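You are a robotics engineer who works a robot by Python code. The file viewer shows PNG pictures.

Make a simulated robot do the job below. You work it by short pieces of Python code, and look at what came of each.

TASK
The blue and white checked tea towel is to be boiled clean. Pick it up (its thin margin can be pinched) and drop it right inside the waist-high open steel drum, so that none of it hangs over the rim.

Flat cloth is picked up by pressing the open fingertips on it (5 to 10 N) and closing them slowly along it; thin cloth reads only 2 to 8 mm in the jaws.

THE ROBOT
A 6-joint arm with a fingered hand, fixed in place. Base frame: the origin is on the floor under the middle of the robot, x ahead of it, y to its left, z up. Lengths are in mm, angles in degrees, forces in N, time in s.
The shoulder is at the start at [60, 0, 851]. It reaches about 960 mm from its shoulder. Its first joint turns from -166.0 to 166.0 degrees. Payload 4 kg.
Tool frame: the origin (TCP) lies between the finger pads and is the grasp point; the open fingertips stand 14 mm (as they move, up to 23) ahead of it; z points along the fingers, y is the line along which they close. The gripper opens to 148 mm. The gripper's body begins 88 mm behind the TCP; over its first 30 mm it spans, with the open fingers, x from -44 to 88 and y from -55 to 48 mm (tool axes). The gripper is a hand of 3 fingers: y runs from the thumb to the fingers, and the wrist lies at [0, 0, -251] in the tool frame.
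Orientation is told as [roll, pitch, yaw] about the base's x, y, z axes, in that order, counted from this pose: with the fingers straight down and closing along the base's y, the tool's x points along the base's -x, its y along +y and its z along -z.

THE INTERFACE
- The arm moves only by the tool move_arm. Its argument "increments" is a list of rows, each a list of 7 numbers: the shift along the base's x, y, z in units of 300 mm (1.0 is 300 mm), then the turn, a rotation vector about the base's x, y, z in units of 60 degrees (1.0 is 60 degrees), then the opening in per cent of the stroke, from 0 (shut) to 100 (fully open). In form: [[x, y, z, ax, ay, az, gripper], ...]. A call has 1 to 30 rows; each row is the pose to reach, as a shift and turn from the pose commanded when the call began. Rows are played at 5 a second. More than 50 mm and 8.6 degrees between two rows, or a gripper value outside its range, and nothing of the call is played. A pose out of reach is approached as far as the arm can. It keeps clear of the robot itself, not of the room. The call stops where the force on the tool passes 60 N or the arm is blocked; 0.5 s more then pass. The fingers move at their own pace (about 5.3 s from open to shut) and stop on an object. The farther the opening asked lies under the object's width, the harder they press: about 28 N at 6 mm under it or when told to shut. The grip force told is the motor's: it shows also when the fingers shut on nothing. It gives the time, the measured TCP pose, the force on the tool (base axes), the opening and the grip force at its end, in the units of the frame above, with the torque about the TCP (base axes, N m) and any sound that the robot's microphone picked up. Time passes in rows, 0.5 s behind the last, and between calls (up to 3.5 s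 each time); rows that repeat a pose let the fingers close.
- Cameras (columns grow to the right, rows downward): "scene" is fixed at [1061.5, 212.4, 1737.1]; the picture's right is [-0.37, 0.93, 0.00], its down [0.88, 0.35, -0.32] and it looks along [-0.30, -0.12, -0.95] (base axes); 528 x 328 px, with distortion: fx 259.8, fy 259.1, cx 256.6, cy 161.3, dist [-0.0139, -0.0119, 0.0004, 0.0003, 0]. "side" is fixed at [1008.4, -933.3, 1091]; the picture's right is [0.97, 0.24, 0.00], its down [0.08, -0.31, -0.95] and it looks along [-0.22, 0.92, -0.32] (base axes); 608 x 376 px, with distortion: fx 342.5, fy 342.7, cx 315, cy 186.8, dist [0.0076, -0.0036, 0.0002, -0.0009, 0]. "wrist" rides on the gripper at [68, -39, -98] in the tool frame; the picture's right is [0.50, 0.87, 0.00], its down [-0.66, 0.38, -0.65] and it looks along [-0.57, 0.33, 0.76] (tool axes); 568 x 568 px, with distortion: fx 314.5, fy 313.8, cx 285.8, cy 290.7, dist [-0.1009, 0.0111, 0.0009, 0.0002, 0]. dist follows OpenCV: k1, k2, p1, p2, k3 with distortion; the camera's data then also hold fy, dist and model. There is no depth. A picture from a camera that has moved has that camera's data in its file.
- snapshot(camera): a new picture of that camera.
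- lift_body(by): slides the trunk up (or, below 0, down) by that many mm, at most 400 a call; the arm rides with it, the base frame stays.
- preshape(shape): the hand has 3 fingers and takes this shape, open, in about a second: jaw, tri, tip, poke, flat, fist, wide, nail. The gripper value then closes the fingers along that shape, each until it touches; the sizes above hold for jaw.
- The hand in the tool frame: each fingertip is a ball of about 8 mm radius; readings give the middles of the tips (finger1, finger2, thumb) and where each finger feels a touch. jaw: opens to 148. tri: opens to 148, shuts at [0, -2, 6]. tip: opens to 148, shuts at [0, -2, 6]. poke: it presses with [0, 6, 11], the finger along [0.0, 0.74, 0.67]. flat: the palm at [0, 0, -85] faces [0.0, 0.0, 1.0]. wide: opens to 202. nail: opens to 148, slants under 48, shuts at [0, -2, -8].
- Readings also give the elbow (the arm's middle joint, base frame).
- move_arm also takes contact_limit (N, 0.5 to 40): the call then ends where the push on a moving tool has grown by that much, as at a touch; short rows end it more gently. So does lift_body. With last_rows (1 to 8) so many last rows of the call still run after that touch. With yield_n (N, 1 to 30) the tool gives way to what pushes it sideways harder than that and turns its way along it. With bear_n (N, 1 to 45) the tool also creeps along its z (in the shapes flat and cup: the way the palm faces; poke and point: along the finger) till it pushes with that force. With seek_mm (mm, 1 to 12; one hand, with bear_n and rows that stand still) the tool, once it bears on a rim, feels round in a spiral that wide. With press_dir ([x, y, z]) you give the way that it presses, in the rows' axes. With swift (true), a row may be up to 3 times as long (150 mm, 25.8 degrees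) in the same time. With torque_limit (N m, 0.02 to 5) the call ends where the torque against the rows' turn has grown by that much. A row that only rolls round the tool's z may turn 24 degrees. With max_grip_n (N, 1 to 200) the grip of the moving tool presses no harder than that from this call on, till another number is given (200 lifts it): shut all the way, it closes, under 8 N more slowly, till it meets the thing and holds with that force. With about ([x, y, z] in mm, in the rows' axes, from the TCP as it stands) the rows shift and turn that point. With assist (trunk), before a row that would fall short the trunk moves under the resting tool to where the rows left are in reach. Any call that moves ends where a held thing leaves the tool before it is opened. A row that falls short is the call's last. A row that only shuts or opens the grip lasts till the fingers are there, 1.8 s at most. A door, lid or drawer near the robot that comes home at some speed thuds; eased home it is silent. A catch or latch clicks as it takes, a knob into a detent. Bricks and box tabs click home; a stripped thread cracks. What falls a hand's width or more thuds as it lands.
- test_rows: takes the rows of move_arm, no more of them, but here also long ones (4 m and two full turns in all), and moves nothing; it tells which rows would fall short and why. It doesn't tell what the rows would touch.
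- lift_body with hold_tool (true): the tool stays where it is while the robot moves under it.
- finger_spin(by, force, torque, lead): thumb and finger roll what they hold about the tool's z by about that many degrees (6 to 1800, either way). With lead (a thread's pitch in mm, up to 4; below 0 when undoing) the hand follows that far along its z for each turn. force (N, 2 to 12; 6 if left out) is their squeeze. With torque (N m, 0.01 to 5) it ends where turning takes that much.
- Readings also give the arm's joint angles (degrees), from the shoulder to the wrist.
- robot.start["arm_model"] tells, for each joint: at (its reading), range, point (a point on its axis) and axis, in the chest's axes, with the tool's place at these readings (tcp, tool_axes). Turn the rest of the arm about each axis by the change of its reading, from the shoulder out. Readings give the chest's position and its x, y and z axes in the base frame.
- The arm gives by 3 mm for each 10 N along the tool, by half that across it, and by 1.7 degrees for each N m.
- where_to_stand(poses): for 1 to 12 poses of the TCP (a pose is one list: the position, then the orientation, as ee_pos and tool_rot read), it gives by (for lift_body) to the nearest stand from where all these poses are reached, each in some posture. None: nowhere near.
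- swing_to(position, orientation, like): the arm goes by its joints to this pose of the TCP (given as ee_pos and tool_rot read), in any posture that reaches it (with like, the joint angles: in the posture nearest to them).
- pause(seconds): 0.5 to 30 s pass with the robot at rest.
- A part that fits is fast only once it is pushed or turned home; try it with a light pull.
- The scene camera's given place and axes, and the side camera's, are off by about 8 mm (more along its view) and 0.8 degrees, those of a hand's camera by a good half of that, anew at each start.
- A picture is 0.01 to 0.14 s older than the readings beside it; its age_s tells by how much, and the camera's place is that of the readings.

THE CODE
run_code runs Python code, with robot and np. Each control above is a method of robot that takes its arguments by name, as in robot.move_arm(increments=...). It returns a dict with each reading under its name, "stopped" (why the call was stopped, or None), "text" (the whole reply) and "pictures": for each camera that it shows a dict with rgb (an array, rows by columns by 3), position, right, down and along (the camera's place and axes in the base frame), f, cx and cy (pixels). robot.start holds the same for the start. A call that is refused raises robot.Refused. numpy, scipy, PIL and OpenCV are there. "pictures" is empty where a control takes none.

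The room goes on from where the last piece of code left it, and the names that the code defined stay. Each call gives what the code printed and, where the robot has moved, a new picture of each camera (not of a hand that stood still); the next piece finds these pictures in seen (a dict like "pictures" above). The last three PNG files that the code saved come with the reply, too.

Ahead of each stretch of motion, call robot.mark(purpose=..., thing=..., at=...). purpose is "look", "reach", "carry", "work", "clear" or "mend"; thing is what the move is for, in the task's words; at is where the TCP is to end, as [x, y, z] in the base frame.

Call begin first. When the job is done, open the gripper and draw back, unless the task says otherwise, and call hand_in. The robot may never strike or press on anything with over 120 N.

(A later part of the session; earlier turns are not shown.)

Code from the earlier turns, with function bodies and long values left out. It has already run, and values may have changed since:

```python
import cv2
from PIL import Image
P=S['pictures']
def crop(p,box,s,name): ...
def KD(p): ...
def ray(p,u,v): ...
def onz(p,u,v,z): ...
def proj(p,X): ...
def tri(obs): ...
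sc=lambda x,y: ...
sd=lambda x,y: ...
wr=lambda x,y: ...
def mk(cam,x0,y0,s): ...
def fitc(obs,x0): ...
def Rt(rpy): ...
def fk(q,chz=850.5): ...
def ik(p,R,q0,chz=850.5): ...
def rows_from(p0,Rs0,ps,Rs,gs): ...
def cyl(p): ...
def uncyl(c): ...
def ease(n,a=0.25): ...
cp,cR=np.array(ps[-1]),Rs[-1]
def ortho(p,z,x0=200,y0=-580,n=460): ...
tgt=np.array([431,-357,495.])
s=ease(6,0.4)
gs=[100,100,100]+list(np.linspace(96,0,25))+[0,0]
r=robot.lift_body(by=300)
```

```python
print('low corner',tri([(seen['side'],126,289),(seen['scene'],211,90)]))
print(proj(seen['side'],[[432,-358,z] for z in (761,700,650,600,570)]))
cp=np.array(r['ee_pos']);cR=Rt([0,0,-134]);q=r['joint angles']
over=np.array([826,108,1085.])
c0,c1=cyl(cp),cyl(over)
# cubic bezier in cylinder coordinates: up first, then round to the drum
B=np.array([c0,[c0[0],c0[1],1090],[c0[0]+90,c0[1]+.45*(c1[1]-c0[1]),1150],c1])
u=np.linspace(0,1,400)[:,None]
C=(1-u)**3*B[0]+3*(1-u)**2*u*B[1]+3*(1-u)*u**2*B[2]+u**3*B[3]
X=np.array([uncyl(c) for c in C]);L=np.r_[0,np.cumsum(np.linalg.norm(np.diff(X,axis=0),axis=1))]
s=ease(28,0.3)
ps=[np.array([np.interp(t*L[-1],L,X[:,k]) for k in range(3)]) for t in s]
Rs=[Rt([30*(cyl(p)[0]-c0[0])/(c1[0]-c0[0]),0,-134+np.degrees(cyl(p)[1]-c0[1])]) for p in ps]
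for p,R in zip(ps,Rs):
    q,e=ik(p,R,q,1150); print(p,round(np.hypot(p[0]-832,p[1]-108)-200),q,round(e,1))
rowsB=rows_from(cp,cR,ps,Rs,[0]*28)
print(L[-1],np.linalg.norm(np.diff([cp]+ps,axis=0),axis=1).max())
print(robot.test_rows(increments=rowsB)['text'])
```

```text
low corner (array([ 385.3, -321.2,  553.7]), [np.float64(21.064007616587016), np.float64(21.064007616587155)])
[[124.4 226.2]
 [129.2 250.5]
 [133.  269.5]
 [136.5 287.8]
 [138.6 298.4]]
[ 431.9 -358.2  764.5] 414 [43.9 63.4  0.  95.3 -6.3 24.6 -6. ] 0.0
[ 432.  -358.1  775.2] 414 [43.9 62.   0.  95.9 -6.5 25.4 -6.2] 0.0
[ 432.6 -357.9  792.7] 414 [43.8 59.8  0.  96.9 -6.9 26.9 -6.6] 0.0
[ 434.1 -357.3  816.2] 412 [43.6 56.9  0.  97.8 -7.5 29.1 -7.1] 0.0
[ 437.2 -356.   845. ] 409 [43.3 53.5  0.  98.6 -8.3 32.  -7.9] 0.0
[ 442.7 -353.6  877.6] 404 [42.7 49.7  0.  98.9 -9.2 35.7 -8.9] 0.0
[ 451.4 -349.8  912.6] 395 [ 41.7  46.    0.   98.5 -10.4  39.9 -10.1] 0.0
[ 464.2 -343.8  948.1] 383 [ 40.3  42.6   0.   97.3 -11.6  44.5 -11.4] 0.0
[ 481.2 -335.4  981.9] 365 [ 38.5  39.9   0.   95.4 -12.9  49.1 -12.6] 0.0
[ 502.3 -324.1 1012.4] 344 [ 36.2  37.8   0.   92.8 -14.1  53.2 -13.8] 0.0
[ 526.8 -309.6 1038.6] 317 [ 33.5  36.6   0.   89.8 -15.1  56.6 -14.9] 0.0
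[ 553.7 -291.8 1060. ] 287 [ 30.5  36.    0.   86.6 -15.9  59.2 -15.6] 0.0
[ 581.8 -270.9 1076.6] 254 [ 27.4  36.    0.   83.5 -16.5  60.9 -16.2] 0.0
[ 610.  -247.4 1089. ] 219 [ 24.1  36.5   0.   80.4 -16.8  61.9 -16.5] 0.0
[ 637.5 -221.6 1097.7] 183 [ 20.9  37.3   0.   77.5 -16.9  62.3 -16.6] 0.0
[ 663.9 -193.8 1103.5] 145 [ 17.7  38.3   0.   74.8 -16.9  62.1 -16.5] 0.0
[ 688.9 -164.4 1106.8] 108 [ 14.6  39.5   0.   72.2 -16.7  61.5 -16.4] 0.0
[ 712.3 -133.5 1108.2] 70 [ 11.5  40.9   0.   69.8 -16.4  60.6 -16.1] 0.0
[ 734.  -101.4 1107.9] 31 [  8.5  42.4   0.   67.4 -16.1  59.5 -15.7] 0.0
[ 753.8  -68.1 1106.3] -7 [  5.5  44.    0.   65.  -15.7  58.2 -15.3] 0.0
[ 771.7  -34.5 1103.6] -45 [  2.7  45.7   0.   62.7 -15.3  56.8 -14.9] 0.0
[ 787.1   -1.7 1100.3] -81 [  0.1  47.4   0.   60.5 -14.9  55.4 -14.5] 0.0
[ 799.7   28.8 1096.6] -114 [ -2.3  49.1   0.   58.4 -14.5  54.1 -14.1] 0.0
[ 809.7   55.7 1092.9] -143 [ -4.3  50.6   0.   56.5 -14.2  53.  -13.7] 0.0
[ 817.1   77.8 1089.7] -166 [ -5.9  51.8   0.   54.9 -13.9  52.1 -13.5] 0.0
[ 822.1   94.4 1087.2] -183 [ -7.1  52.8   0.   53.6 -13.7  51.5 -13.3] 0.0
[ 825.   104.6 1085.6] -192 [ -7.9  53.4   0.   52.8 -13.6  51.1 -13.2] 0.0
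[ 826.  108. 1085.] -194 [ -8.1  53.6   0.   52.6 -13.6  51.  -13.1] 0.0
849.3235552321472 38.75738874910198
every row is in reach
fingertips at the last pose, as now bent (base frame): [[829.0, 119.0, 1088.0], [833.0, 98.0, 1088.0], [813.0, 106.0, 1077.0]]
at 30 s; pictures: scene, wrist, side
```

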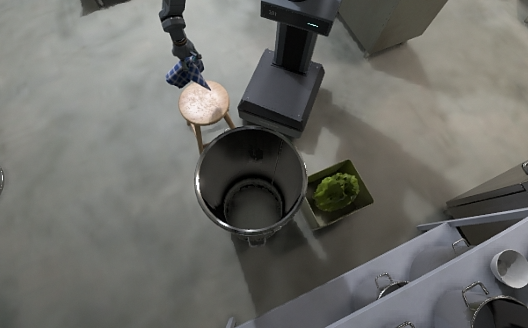

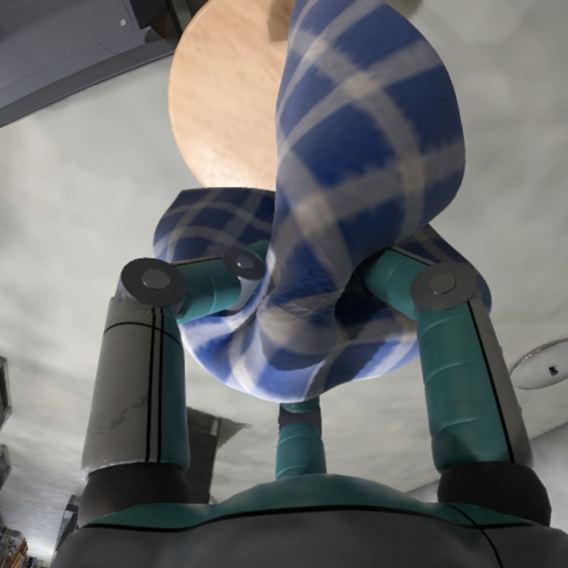

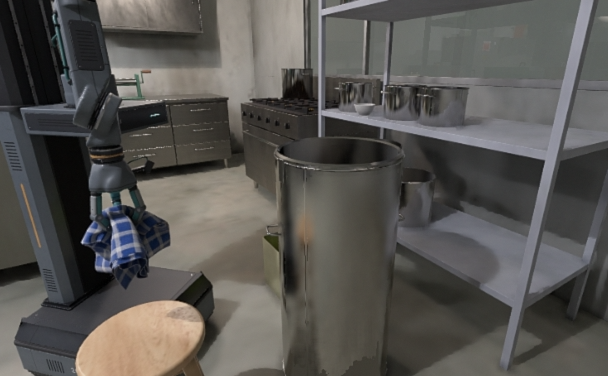

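```python
robot.mark(purpose="carry",thing="blue and white checked tea towel",at=[826,108,1085])
r=robot.move_arm(increments=rowsB)
print(r['text'])
cp,cR=np.array(ps[-1]),Rs[-1]
```

```text
time_s: 36.7
ee_pos: [826.1, 109.8, 1085.5]
tool_rot: [30.0, 0.2, -82.1]
contact_force: [0.7, 0.1, -1.7]
wrist_torque: [0.01, 0.01, 0.0]
finger_gap: 25.8
gripper_force: 27.8
shape: jaw
fingertips: [[9.1, 6.4, 1.3], [-11.9, 5.6, 2.2], [-0.3, -14.6, 2.4]]
joint angles: [-8.0, 52.9, 0.0, 53.4, -13.1, 50.9, -13.5]
elbow: [392.9, 48.0, 1358.9]
joints allow a turn about the tool's z of: [180.0, -160.0]
trunk travel left (down, up): [-582.0, 8.0]
chest position: [0.4, 0.3, 1149.2]
chest axes: [[1.0, 0.0, -0.001], [0.0, 1.0, -0.0006], [0.001, 0.0006, 1.0]]
at 37 s; pictures: scene, wrist, side
```

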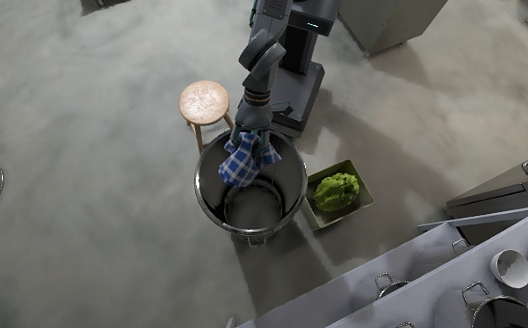

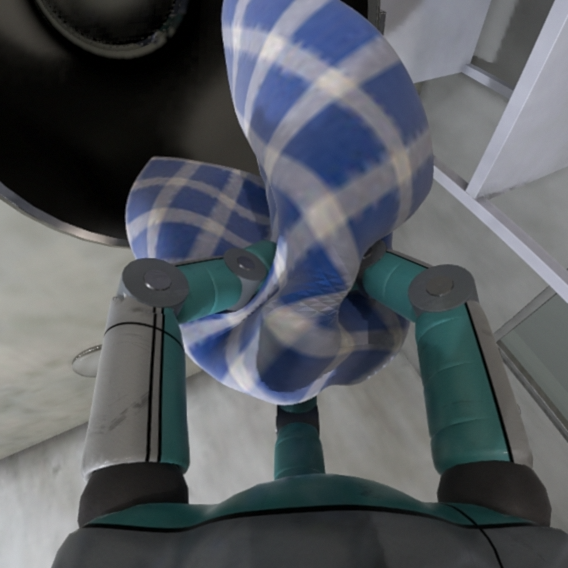

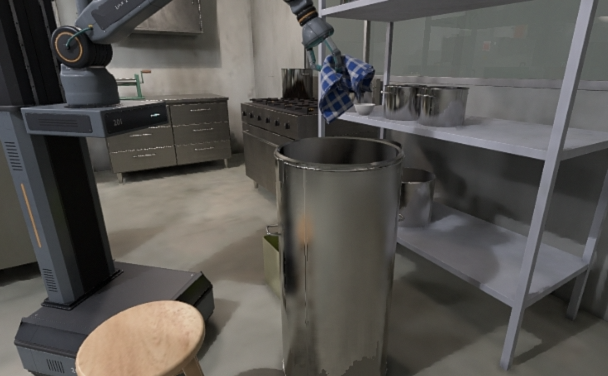

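```python
tgt=np.array([826,108,850.]); s=ease(11,0.4)
yaw=cR.as_euler('xyz',degrees=True)[2]
ps=[cp+(tgt-cp)*t for t in s]; Rs=[Rt([30-5*t,0,yaw]) for t in s]
rowsC=rows_from(cp,cR,ps,Rs,[0]*len(s))
t=robot.test_rows(increments=rowsC)['text'];print(t, ik(ps[-1],Rs[-1],r['joint angles'],1150))
if t.startswith('every row'):
    robot.mark(purpose="carry",thing="blue and white checked tea towel",at=tgt.tolist())
    r=robot.move_arm(increments=rowsC); print(r['text'])
    cp,cR=np.array(ps[-1]),Rs[-1]
```

```text
every row is in reach
fingertips at the last pose, as now bent (base frame): [[830.0, 118.0, 852.0], [832.0, 97.0, 852.0], [813.0, 106.0, 843.0]] (array([-8.1, 74.3,  0. , 49.6, -9.4, 35.9, -8.9]), np.float64(5.736859100490032e-10))
time_s: 40.0
ee_pos: [824.2, 107.0, 850.7]
tool_rot: [25.3, -0.2, -82.0]
contact_force: [-0.1, 0.6, -0.8]
wrist_torque: [0.04, 0.03, -0.04]
finger_gap: 25.8
gripper_force: 28.2
shape: jaw
fingertips: [[8.7, 6.1, 1.5], [-11.9, 5.6, 2.2], [-0.3, -14.6, 2.4]]
joint angles: [-8.0, 73.1, 0.0, 51.9, -9.2, 34.5, -8.5]
elbow: [443.5, 53.0, 1226.7]
joints allow a turn about the tool's z of: [180.0, -160.0]
trunk travel left (down, up): [-582.0, 8.0]
chest position: [0.7, 0.3, 1149.2]
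chest axes: [[1.0, 0.0, -0.0012], [0.0, 1.0, -0.0006], [0.0012, 0.0006, 1.0]]
at 40 s; pictures: scene, wrist, side
```

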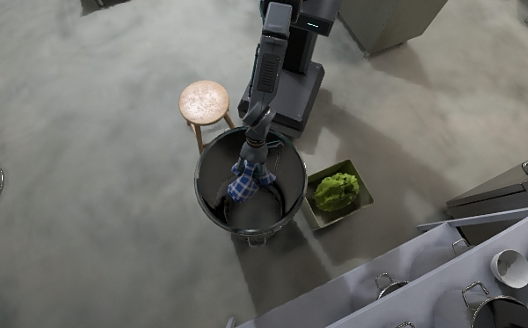

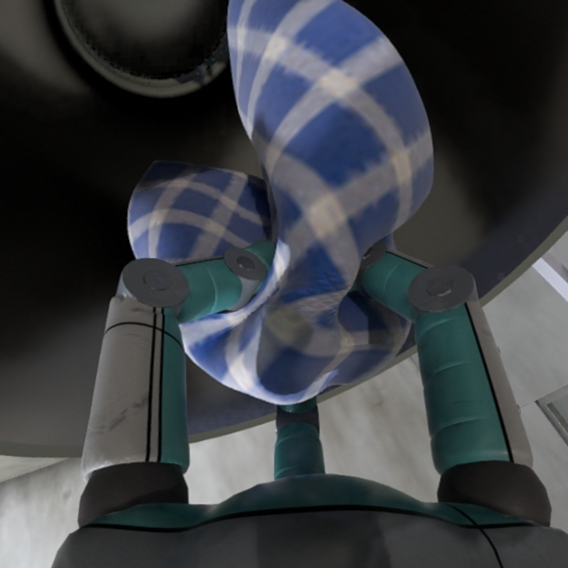

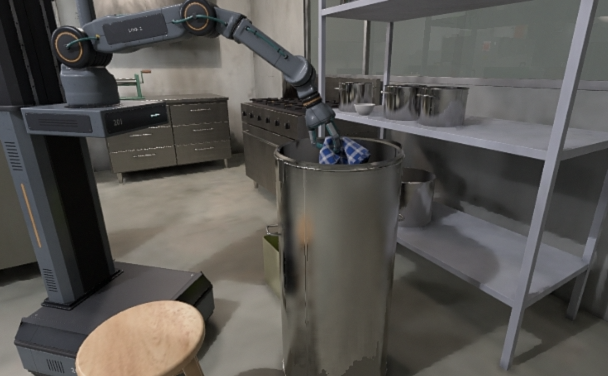

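```python
robot.mark(purpose="clear",thing="blue and white checked tea towel",at=[826,108,850])
r=robot.move_arm(increments=[[0,0,0,0,0,0,g] for g in (45,75,100)]); print(r['text'])
```

```text
time_s: 43.0
ee_pos: [824.3, 107.2, 850.7]
tool_rot: [25.4, -0.2, -81.9]
contact_force: [-0.3, 0.0, -0.4]
mean force: [-0.26, 0.03, -0.15]
wrist_torque: [0.0, -0.03, 0.02]
finger_gap: 147.9
gripper_force: 0.0
shape: jaw
fingertips: [[70.9, 41.1, 7.0], [-71.0, 40.8, 6.2], [-0.1, -82.9, 6.2]]
joint angles: [-8.0, 73.1, 0.0, 51.9, -9.2, 34.4, -8.5]
elbow: [443.5, 53.0, 1226.7]
joints allow a turn about the tool's z of: [180.0, -160.0]
trunk travel left (down, up): [-582.0, 8.0]
chest position: [0.5, 0.3, 1149.2]
chest axes: [[1.0, 0.0, -0.0011], [0.0, 1.0, -0.0006], [0.0011, 0.0006, 1.0]]
at 43 s; pictures: scene, wrist, side
```

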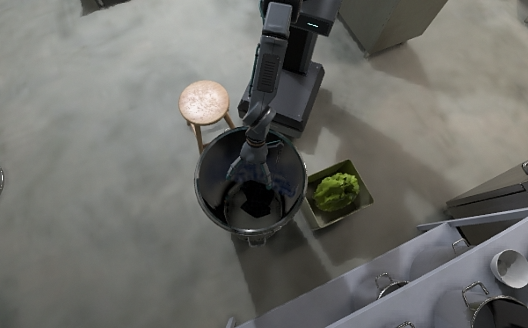

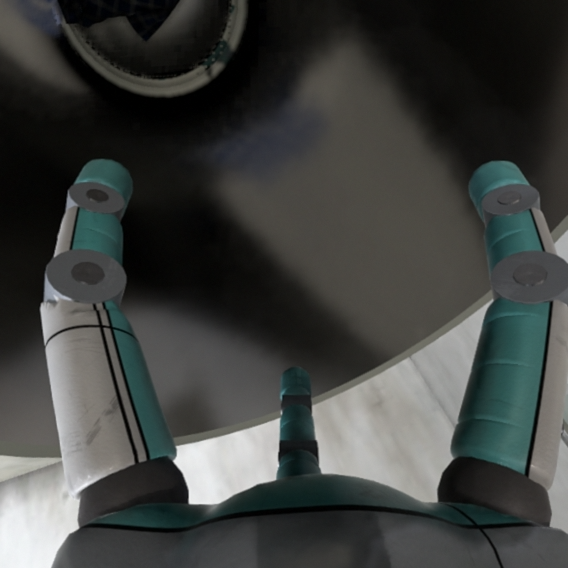

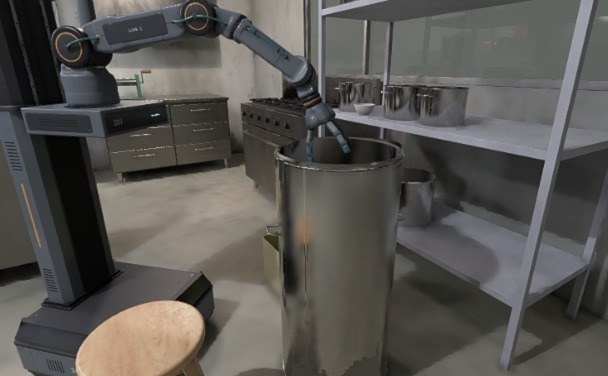

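```python
tgt=cp+[-100,-14,220]; s=ease(9,0.4)
rowsD=rows_from(cp,cR,[cp+(tgt-cp)*t for t in s],[cR]*9,[100]*9)
t=robot.test_rows(increments=rowsD)['text'];print(t)
if t.startswith('every row'):
    robot.mark(purpose="clear",thing="steel drum",at=tgt.tolist())
    r=robot.move_arm(increments=rowsD); print(r['text'])
    def g(p):
        a=np.asarray(p['rgb']).astype(float)[65:255,165:385]
        return cv2.resize((255*(a/255)**0.45).astype('uint8'),None,fx=4,fy=4,interpolation=cv2.INTER_CUBIC)
    Image.fromarray(np.hstack([g(P['scene']),g(r['pictures']['scene'])])).save('a.png')
```

```text
every row is in reach
fingertips at the last pose, as now bent (base frame): [[754.0, 170.0, 1083.0], [774.0, 29.0, 1083.0], [653.0, 84.0, 1031.0]]
time_s: 45.2
ee_pos: [724.3, 93.9, 1072.1]
tool_rot: [24.8, 0.2, -82.2]
contact_force: [1.2, -0.8, 0.3]
wrist_torque: [0.03, 0.02, 0.0]
finger_gap: 147.9
gripper_force: 0.0
shape: jaw
fingertips: [[70.9, 41.1, 7.0], [-71.0, 40.8, 6.2], [-0.1, -82.9, 6.2]]
joint angles: [-8.0, 39.3, 0.0, 81.9, -9.8, 39.2, -10.3]
elbow: [336.5, 38.0, 1428.5]
joints allow a turn about the tool's z of: [180.0, -160.0]
trunk travel left (down, up): [-582.0, 8.0]
chest position: [0.1, 0.2, 1149.2]
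chest axes: [[1.0, 0.0, -0.0007], [0.0, 1.0, -0.0006], [0.0007, 0.0006, 1.0]]
Traceback (most recent call last):
  File "code15", line 11, in <module>
    Image.fromarray(np.hstack([g(P['scene']),g(r['pictures']['scene'])])).save('a.png')
                                               ~~~~~~~~~~~~~^^^^^^^^^
KeyError: 'scene'
at 45 s; pictures: scene, wrist, side
```

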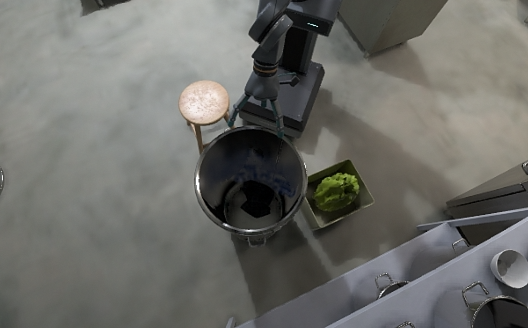

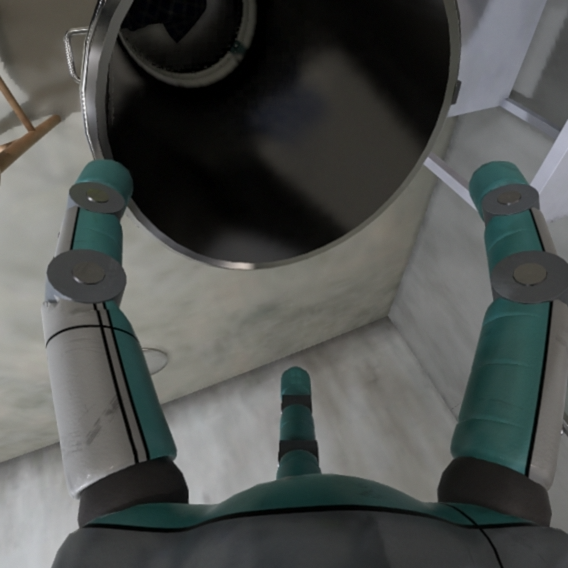

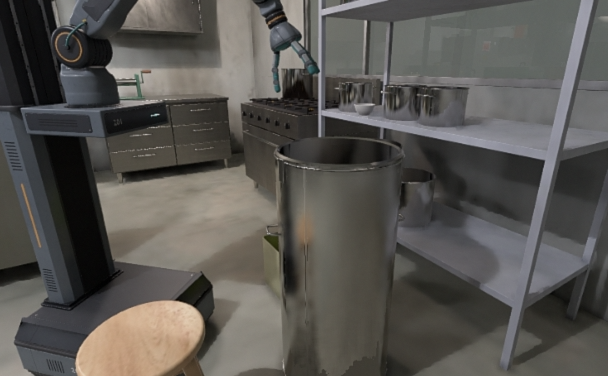

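```python
Image.fromarray(np.hstack([g(P['scene']),g(seen['scene'])])).save('a.png')
a=np.asarray(seen['wrist']['rgb']).astype(float)[0:120,90:290]
Image.fromarray(cv2.resize((255*np.clip(a/90,0,1)**0.6).astype('uint8'),None,fx=4,fy=4,interpolation=cv2.INTER_CUBIC)).save('b.png')
```

```text
at 45 s; pictures: a.png, b.png
```

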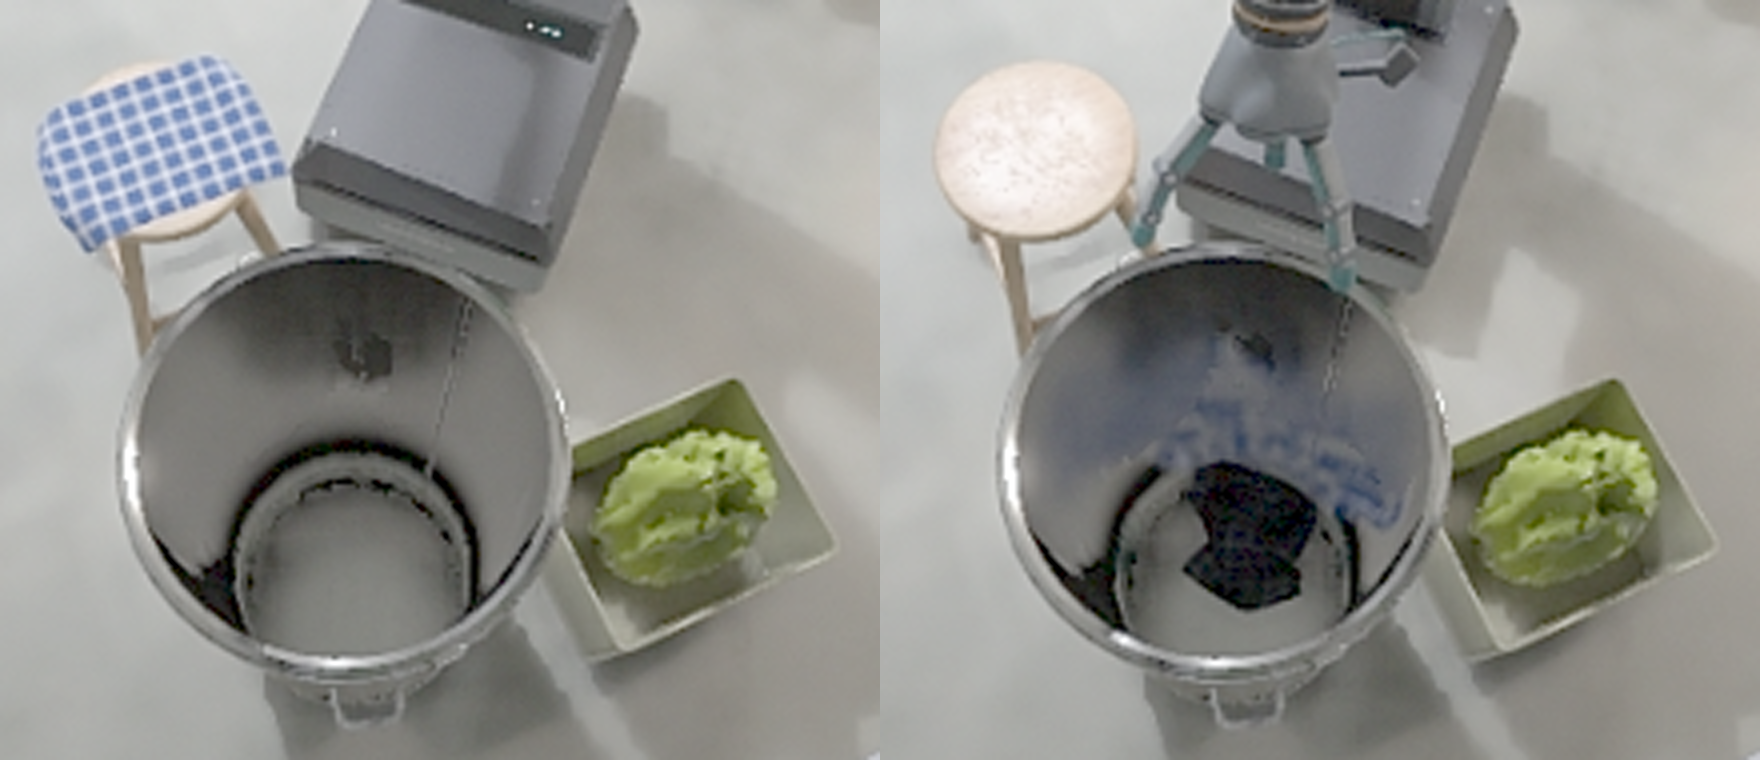

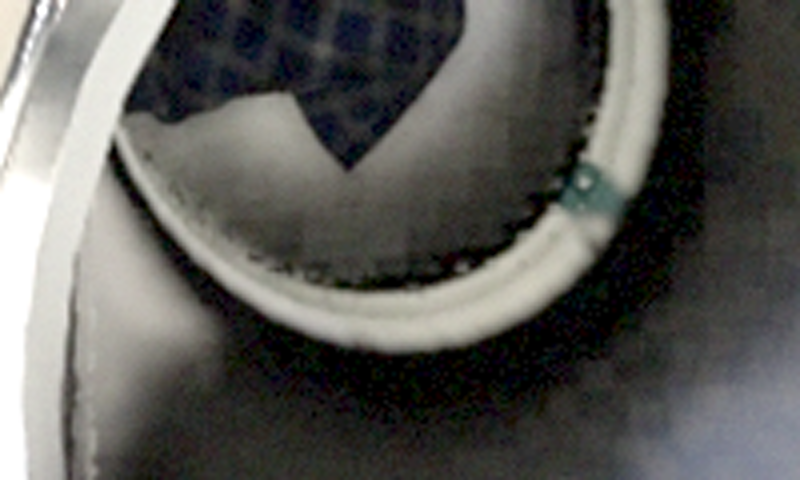

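Request:
hand_in()

```text
Handed in.
```

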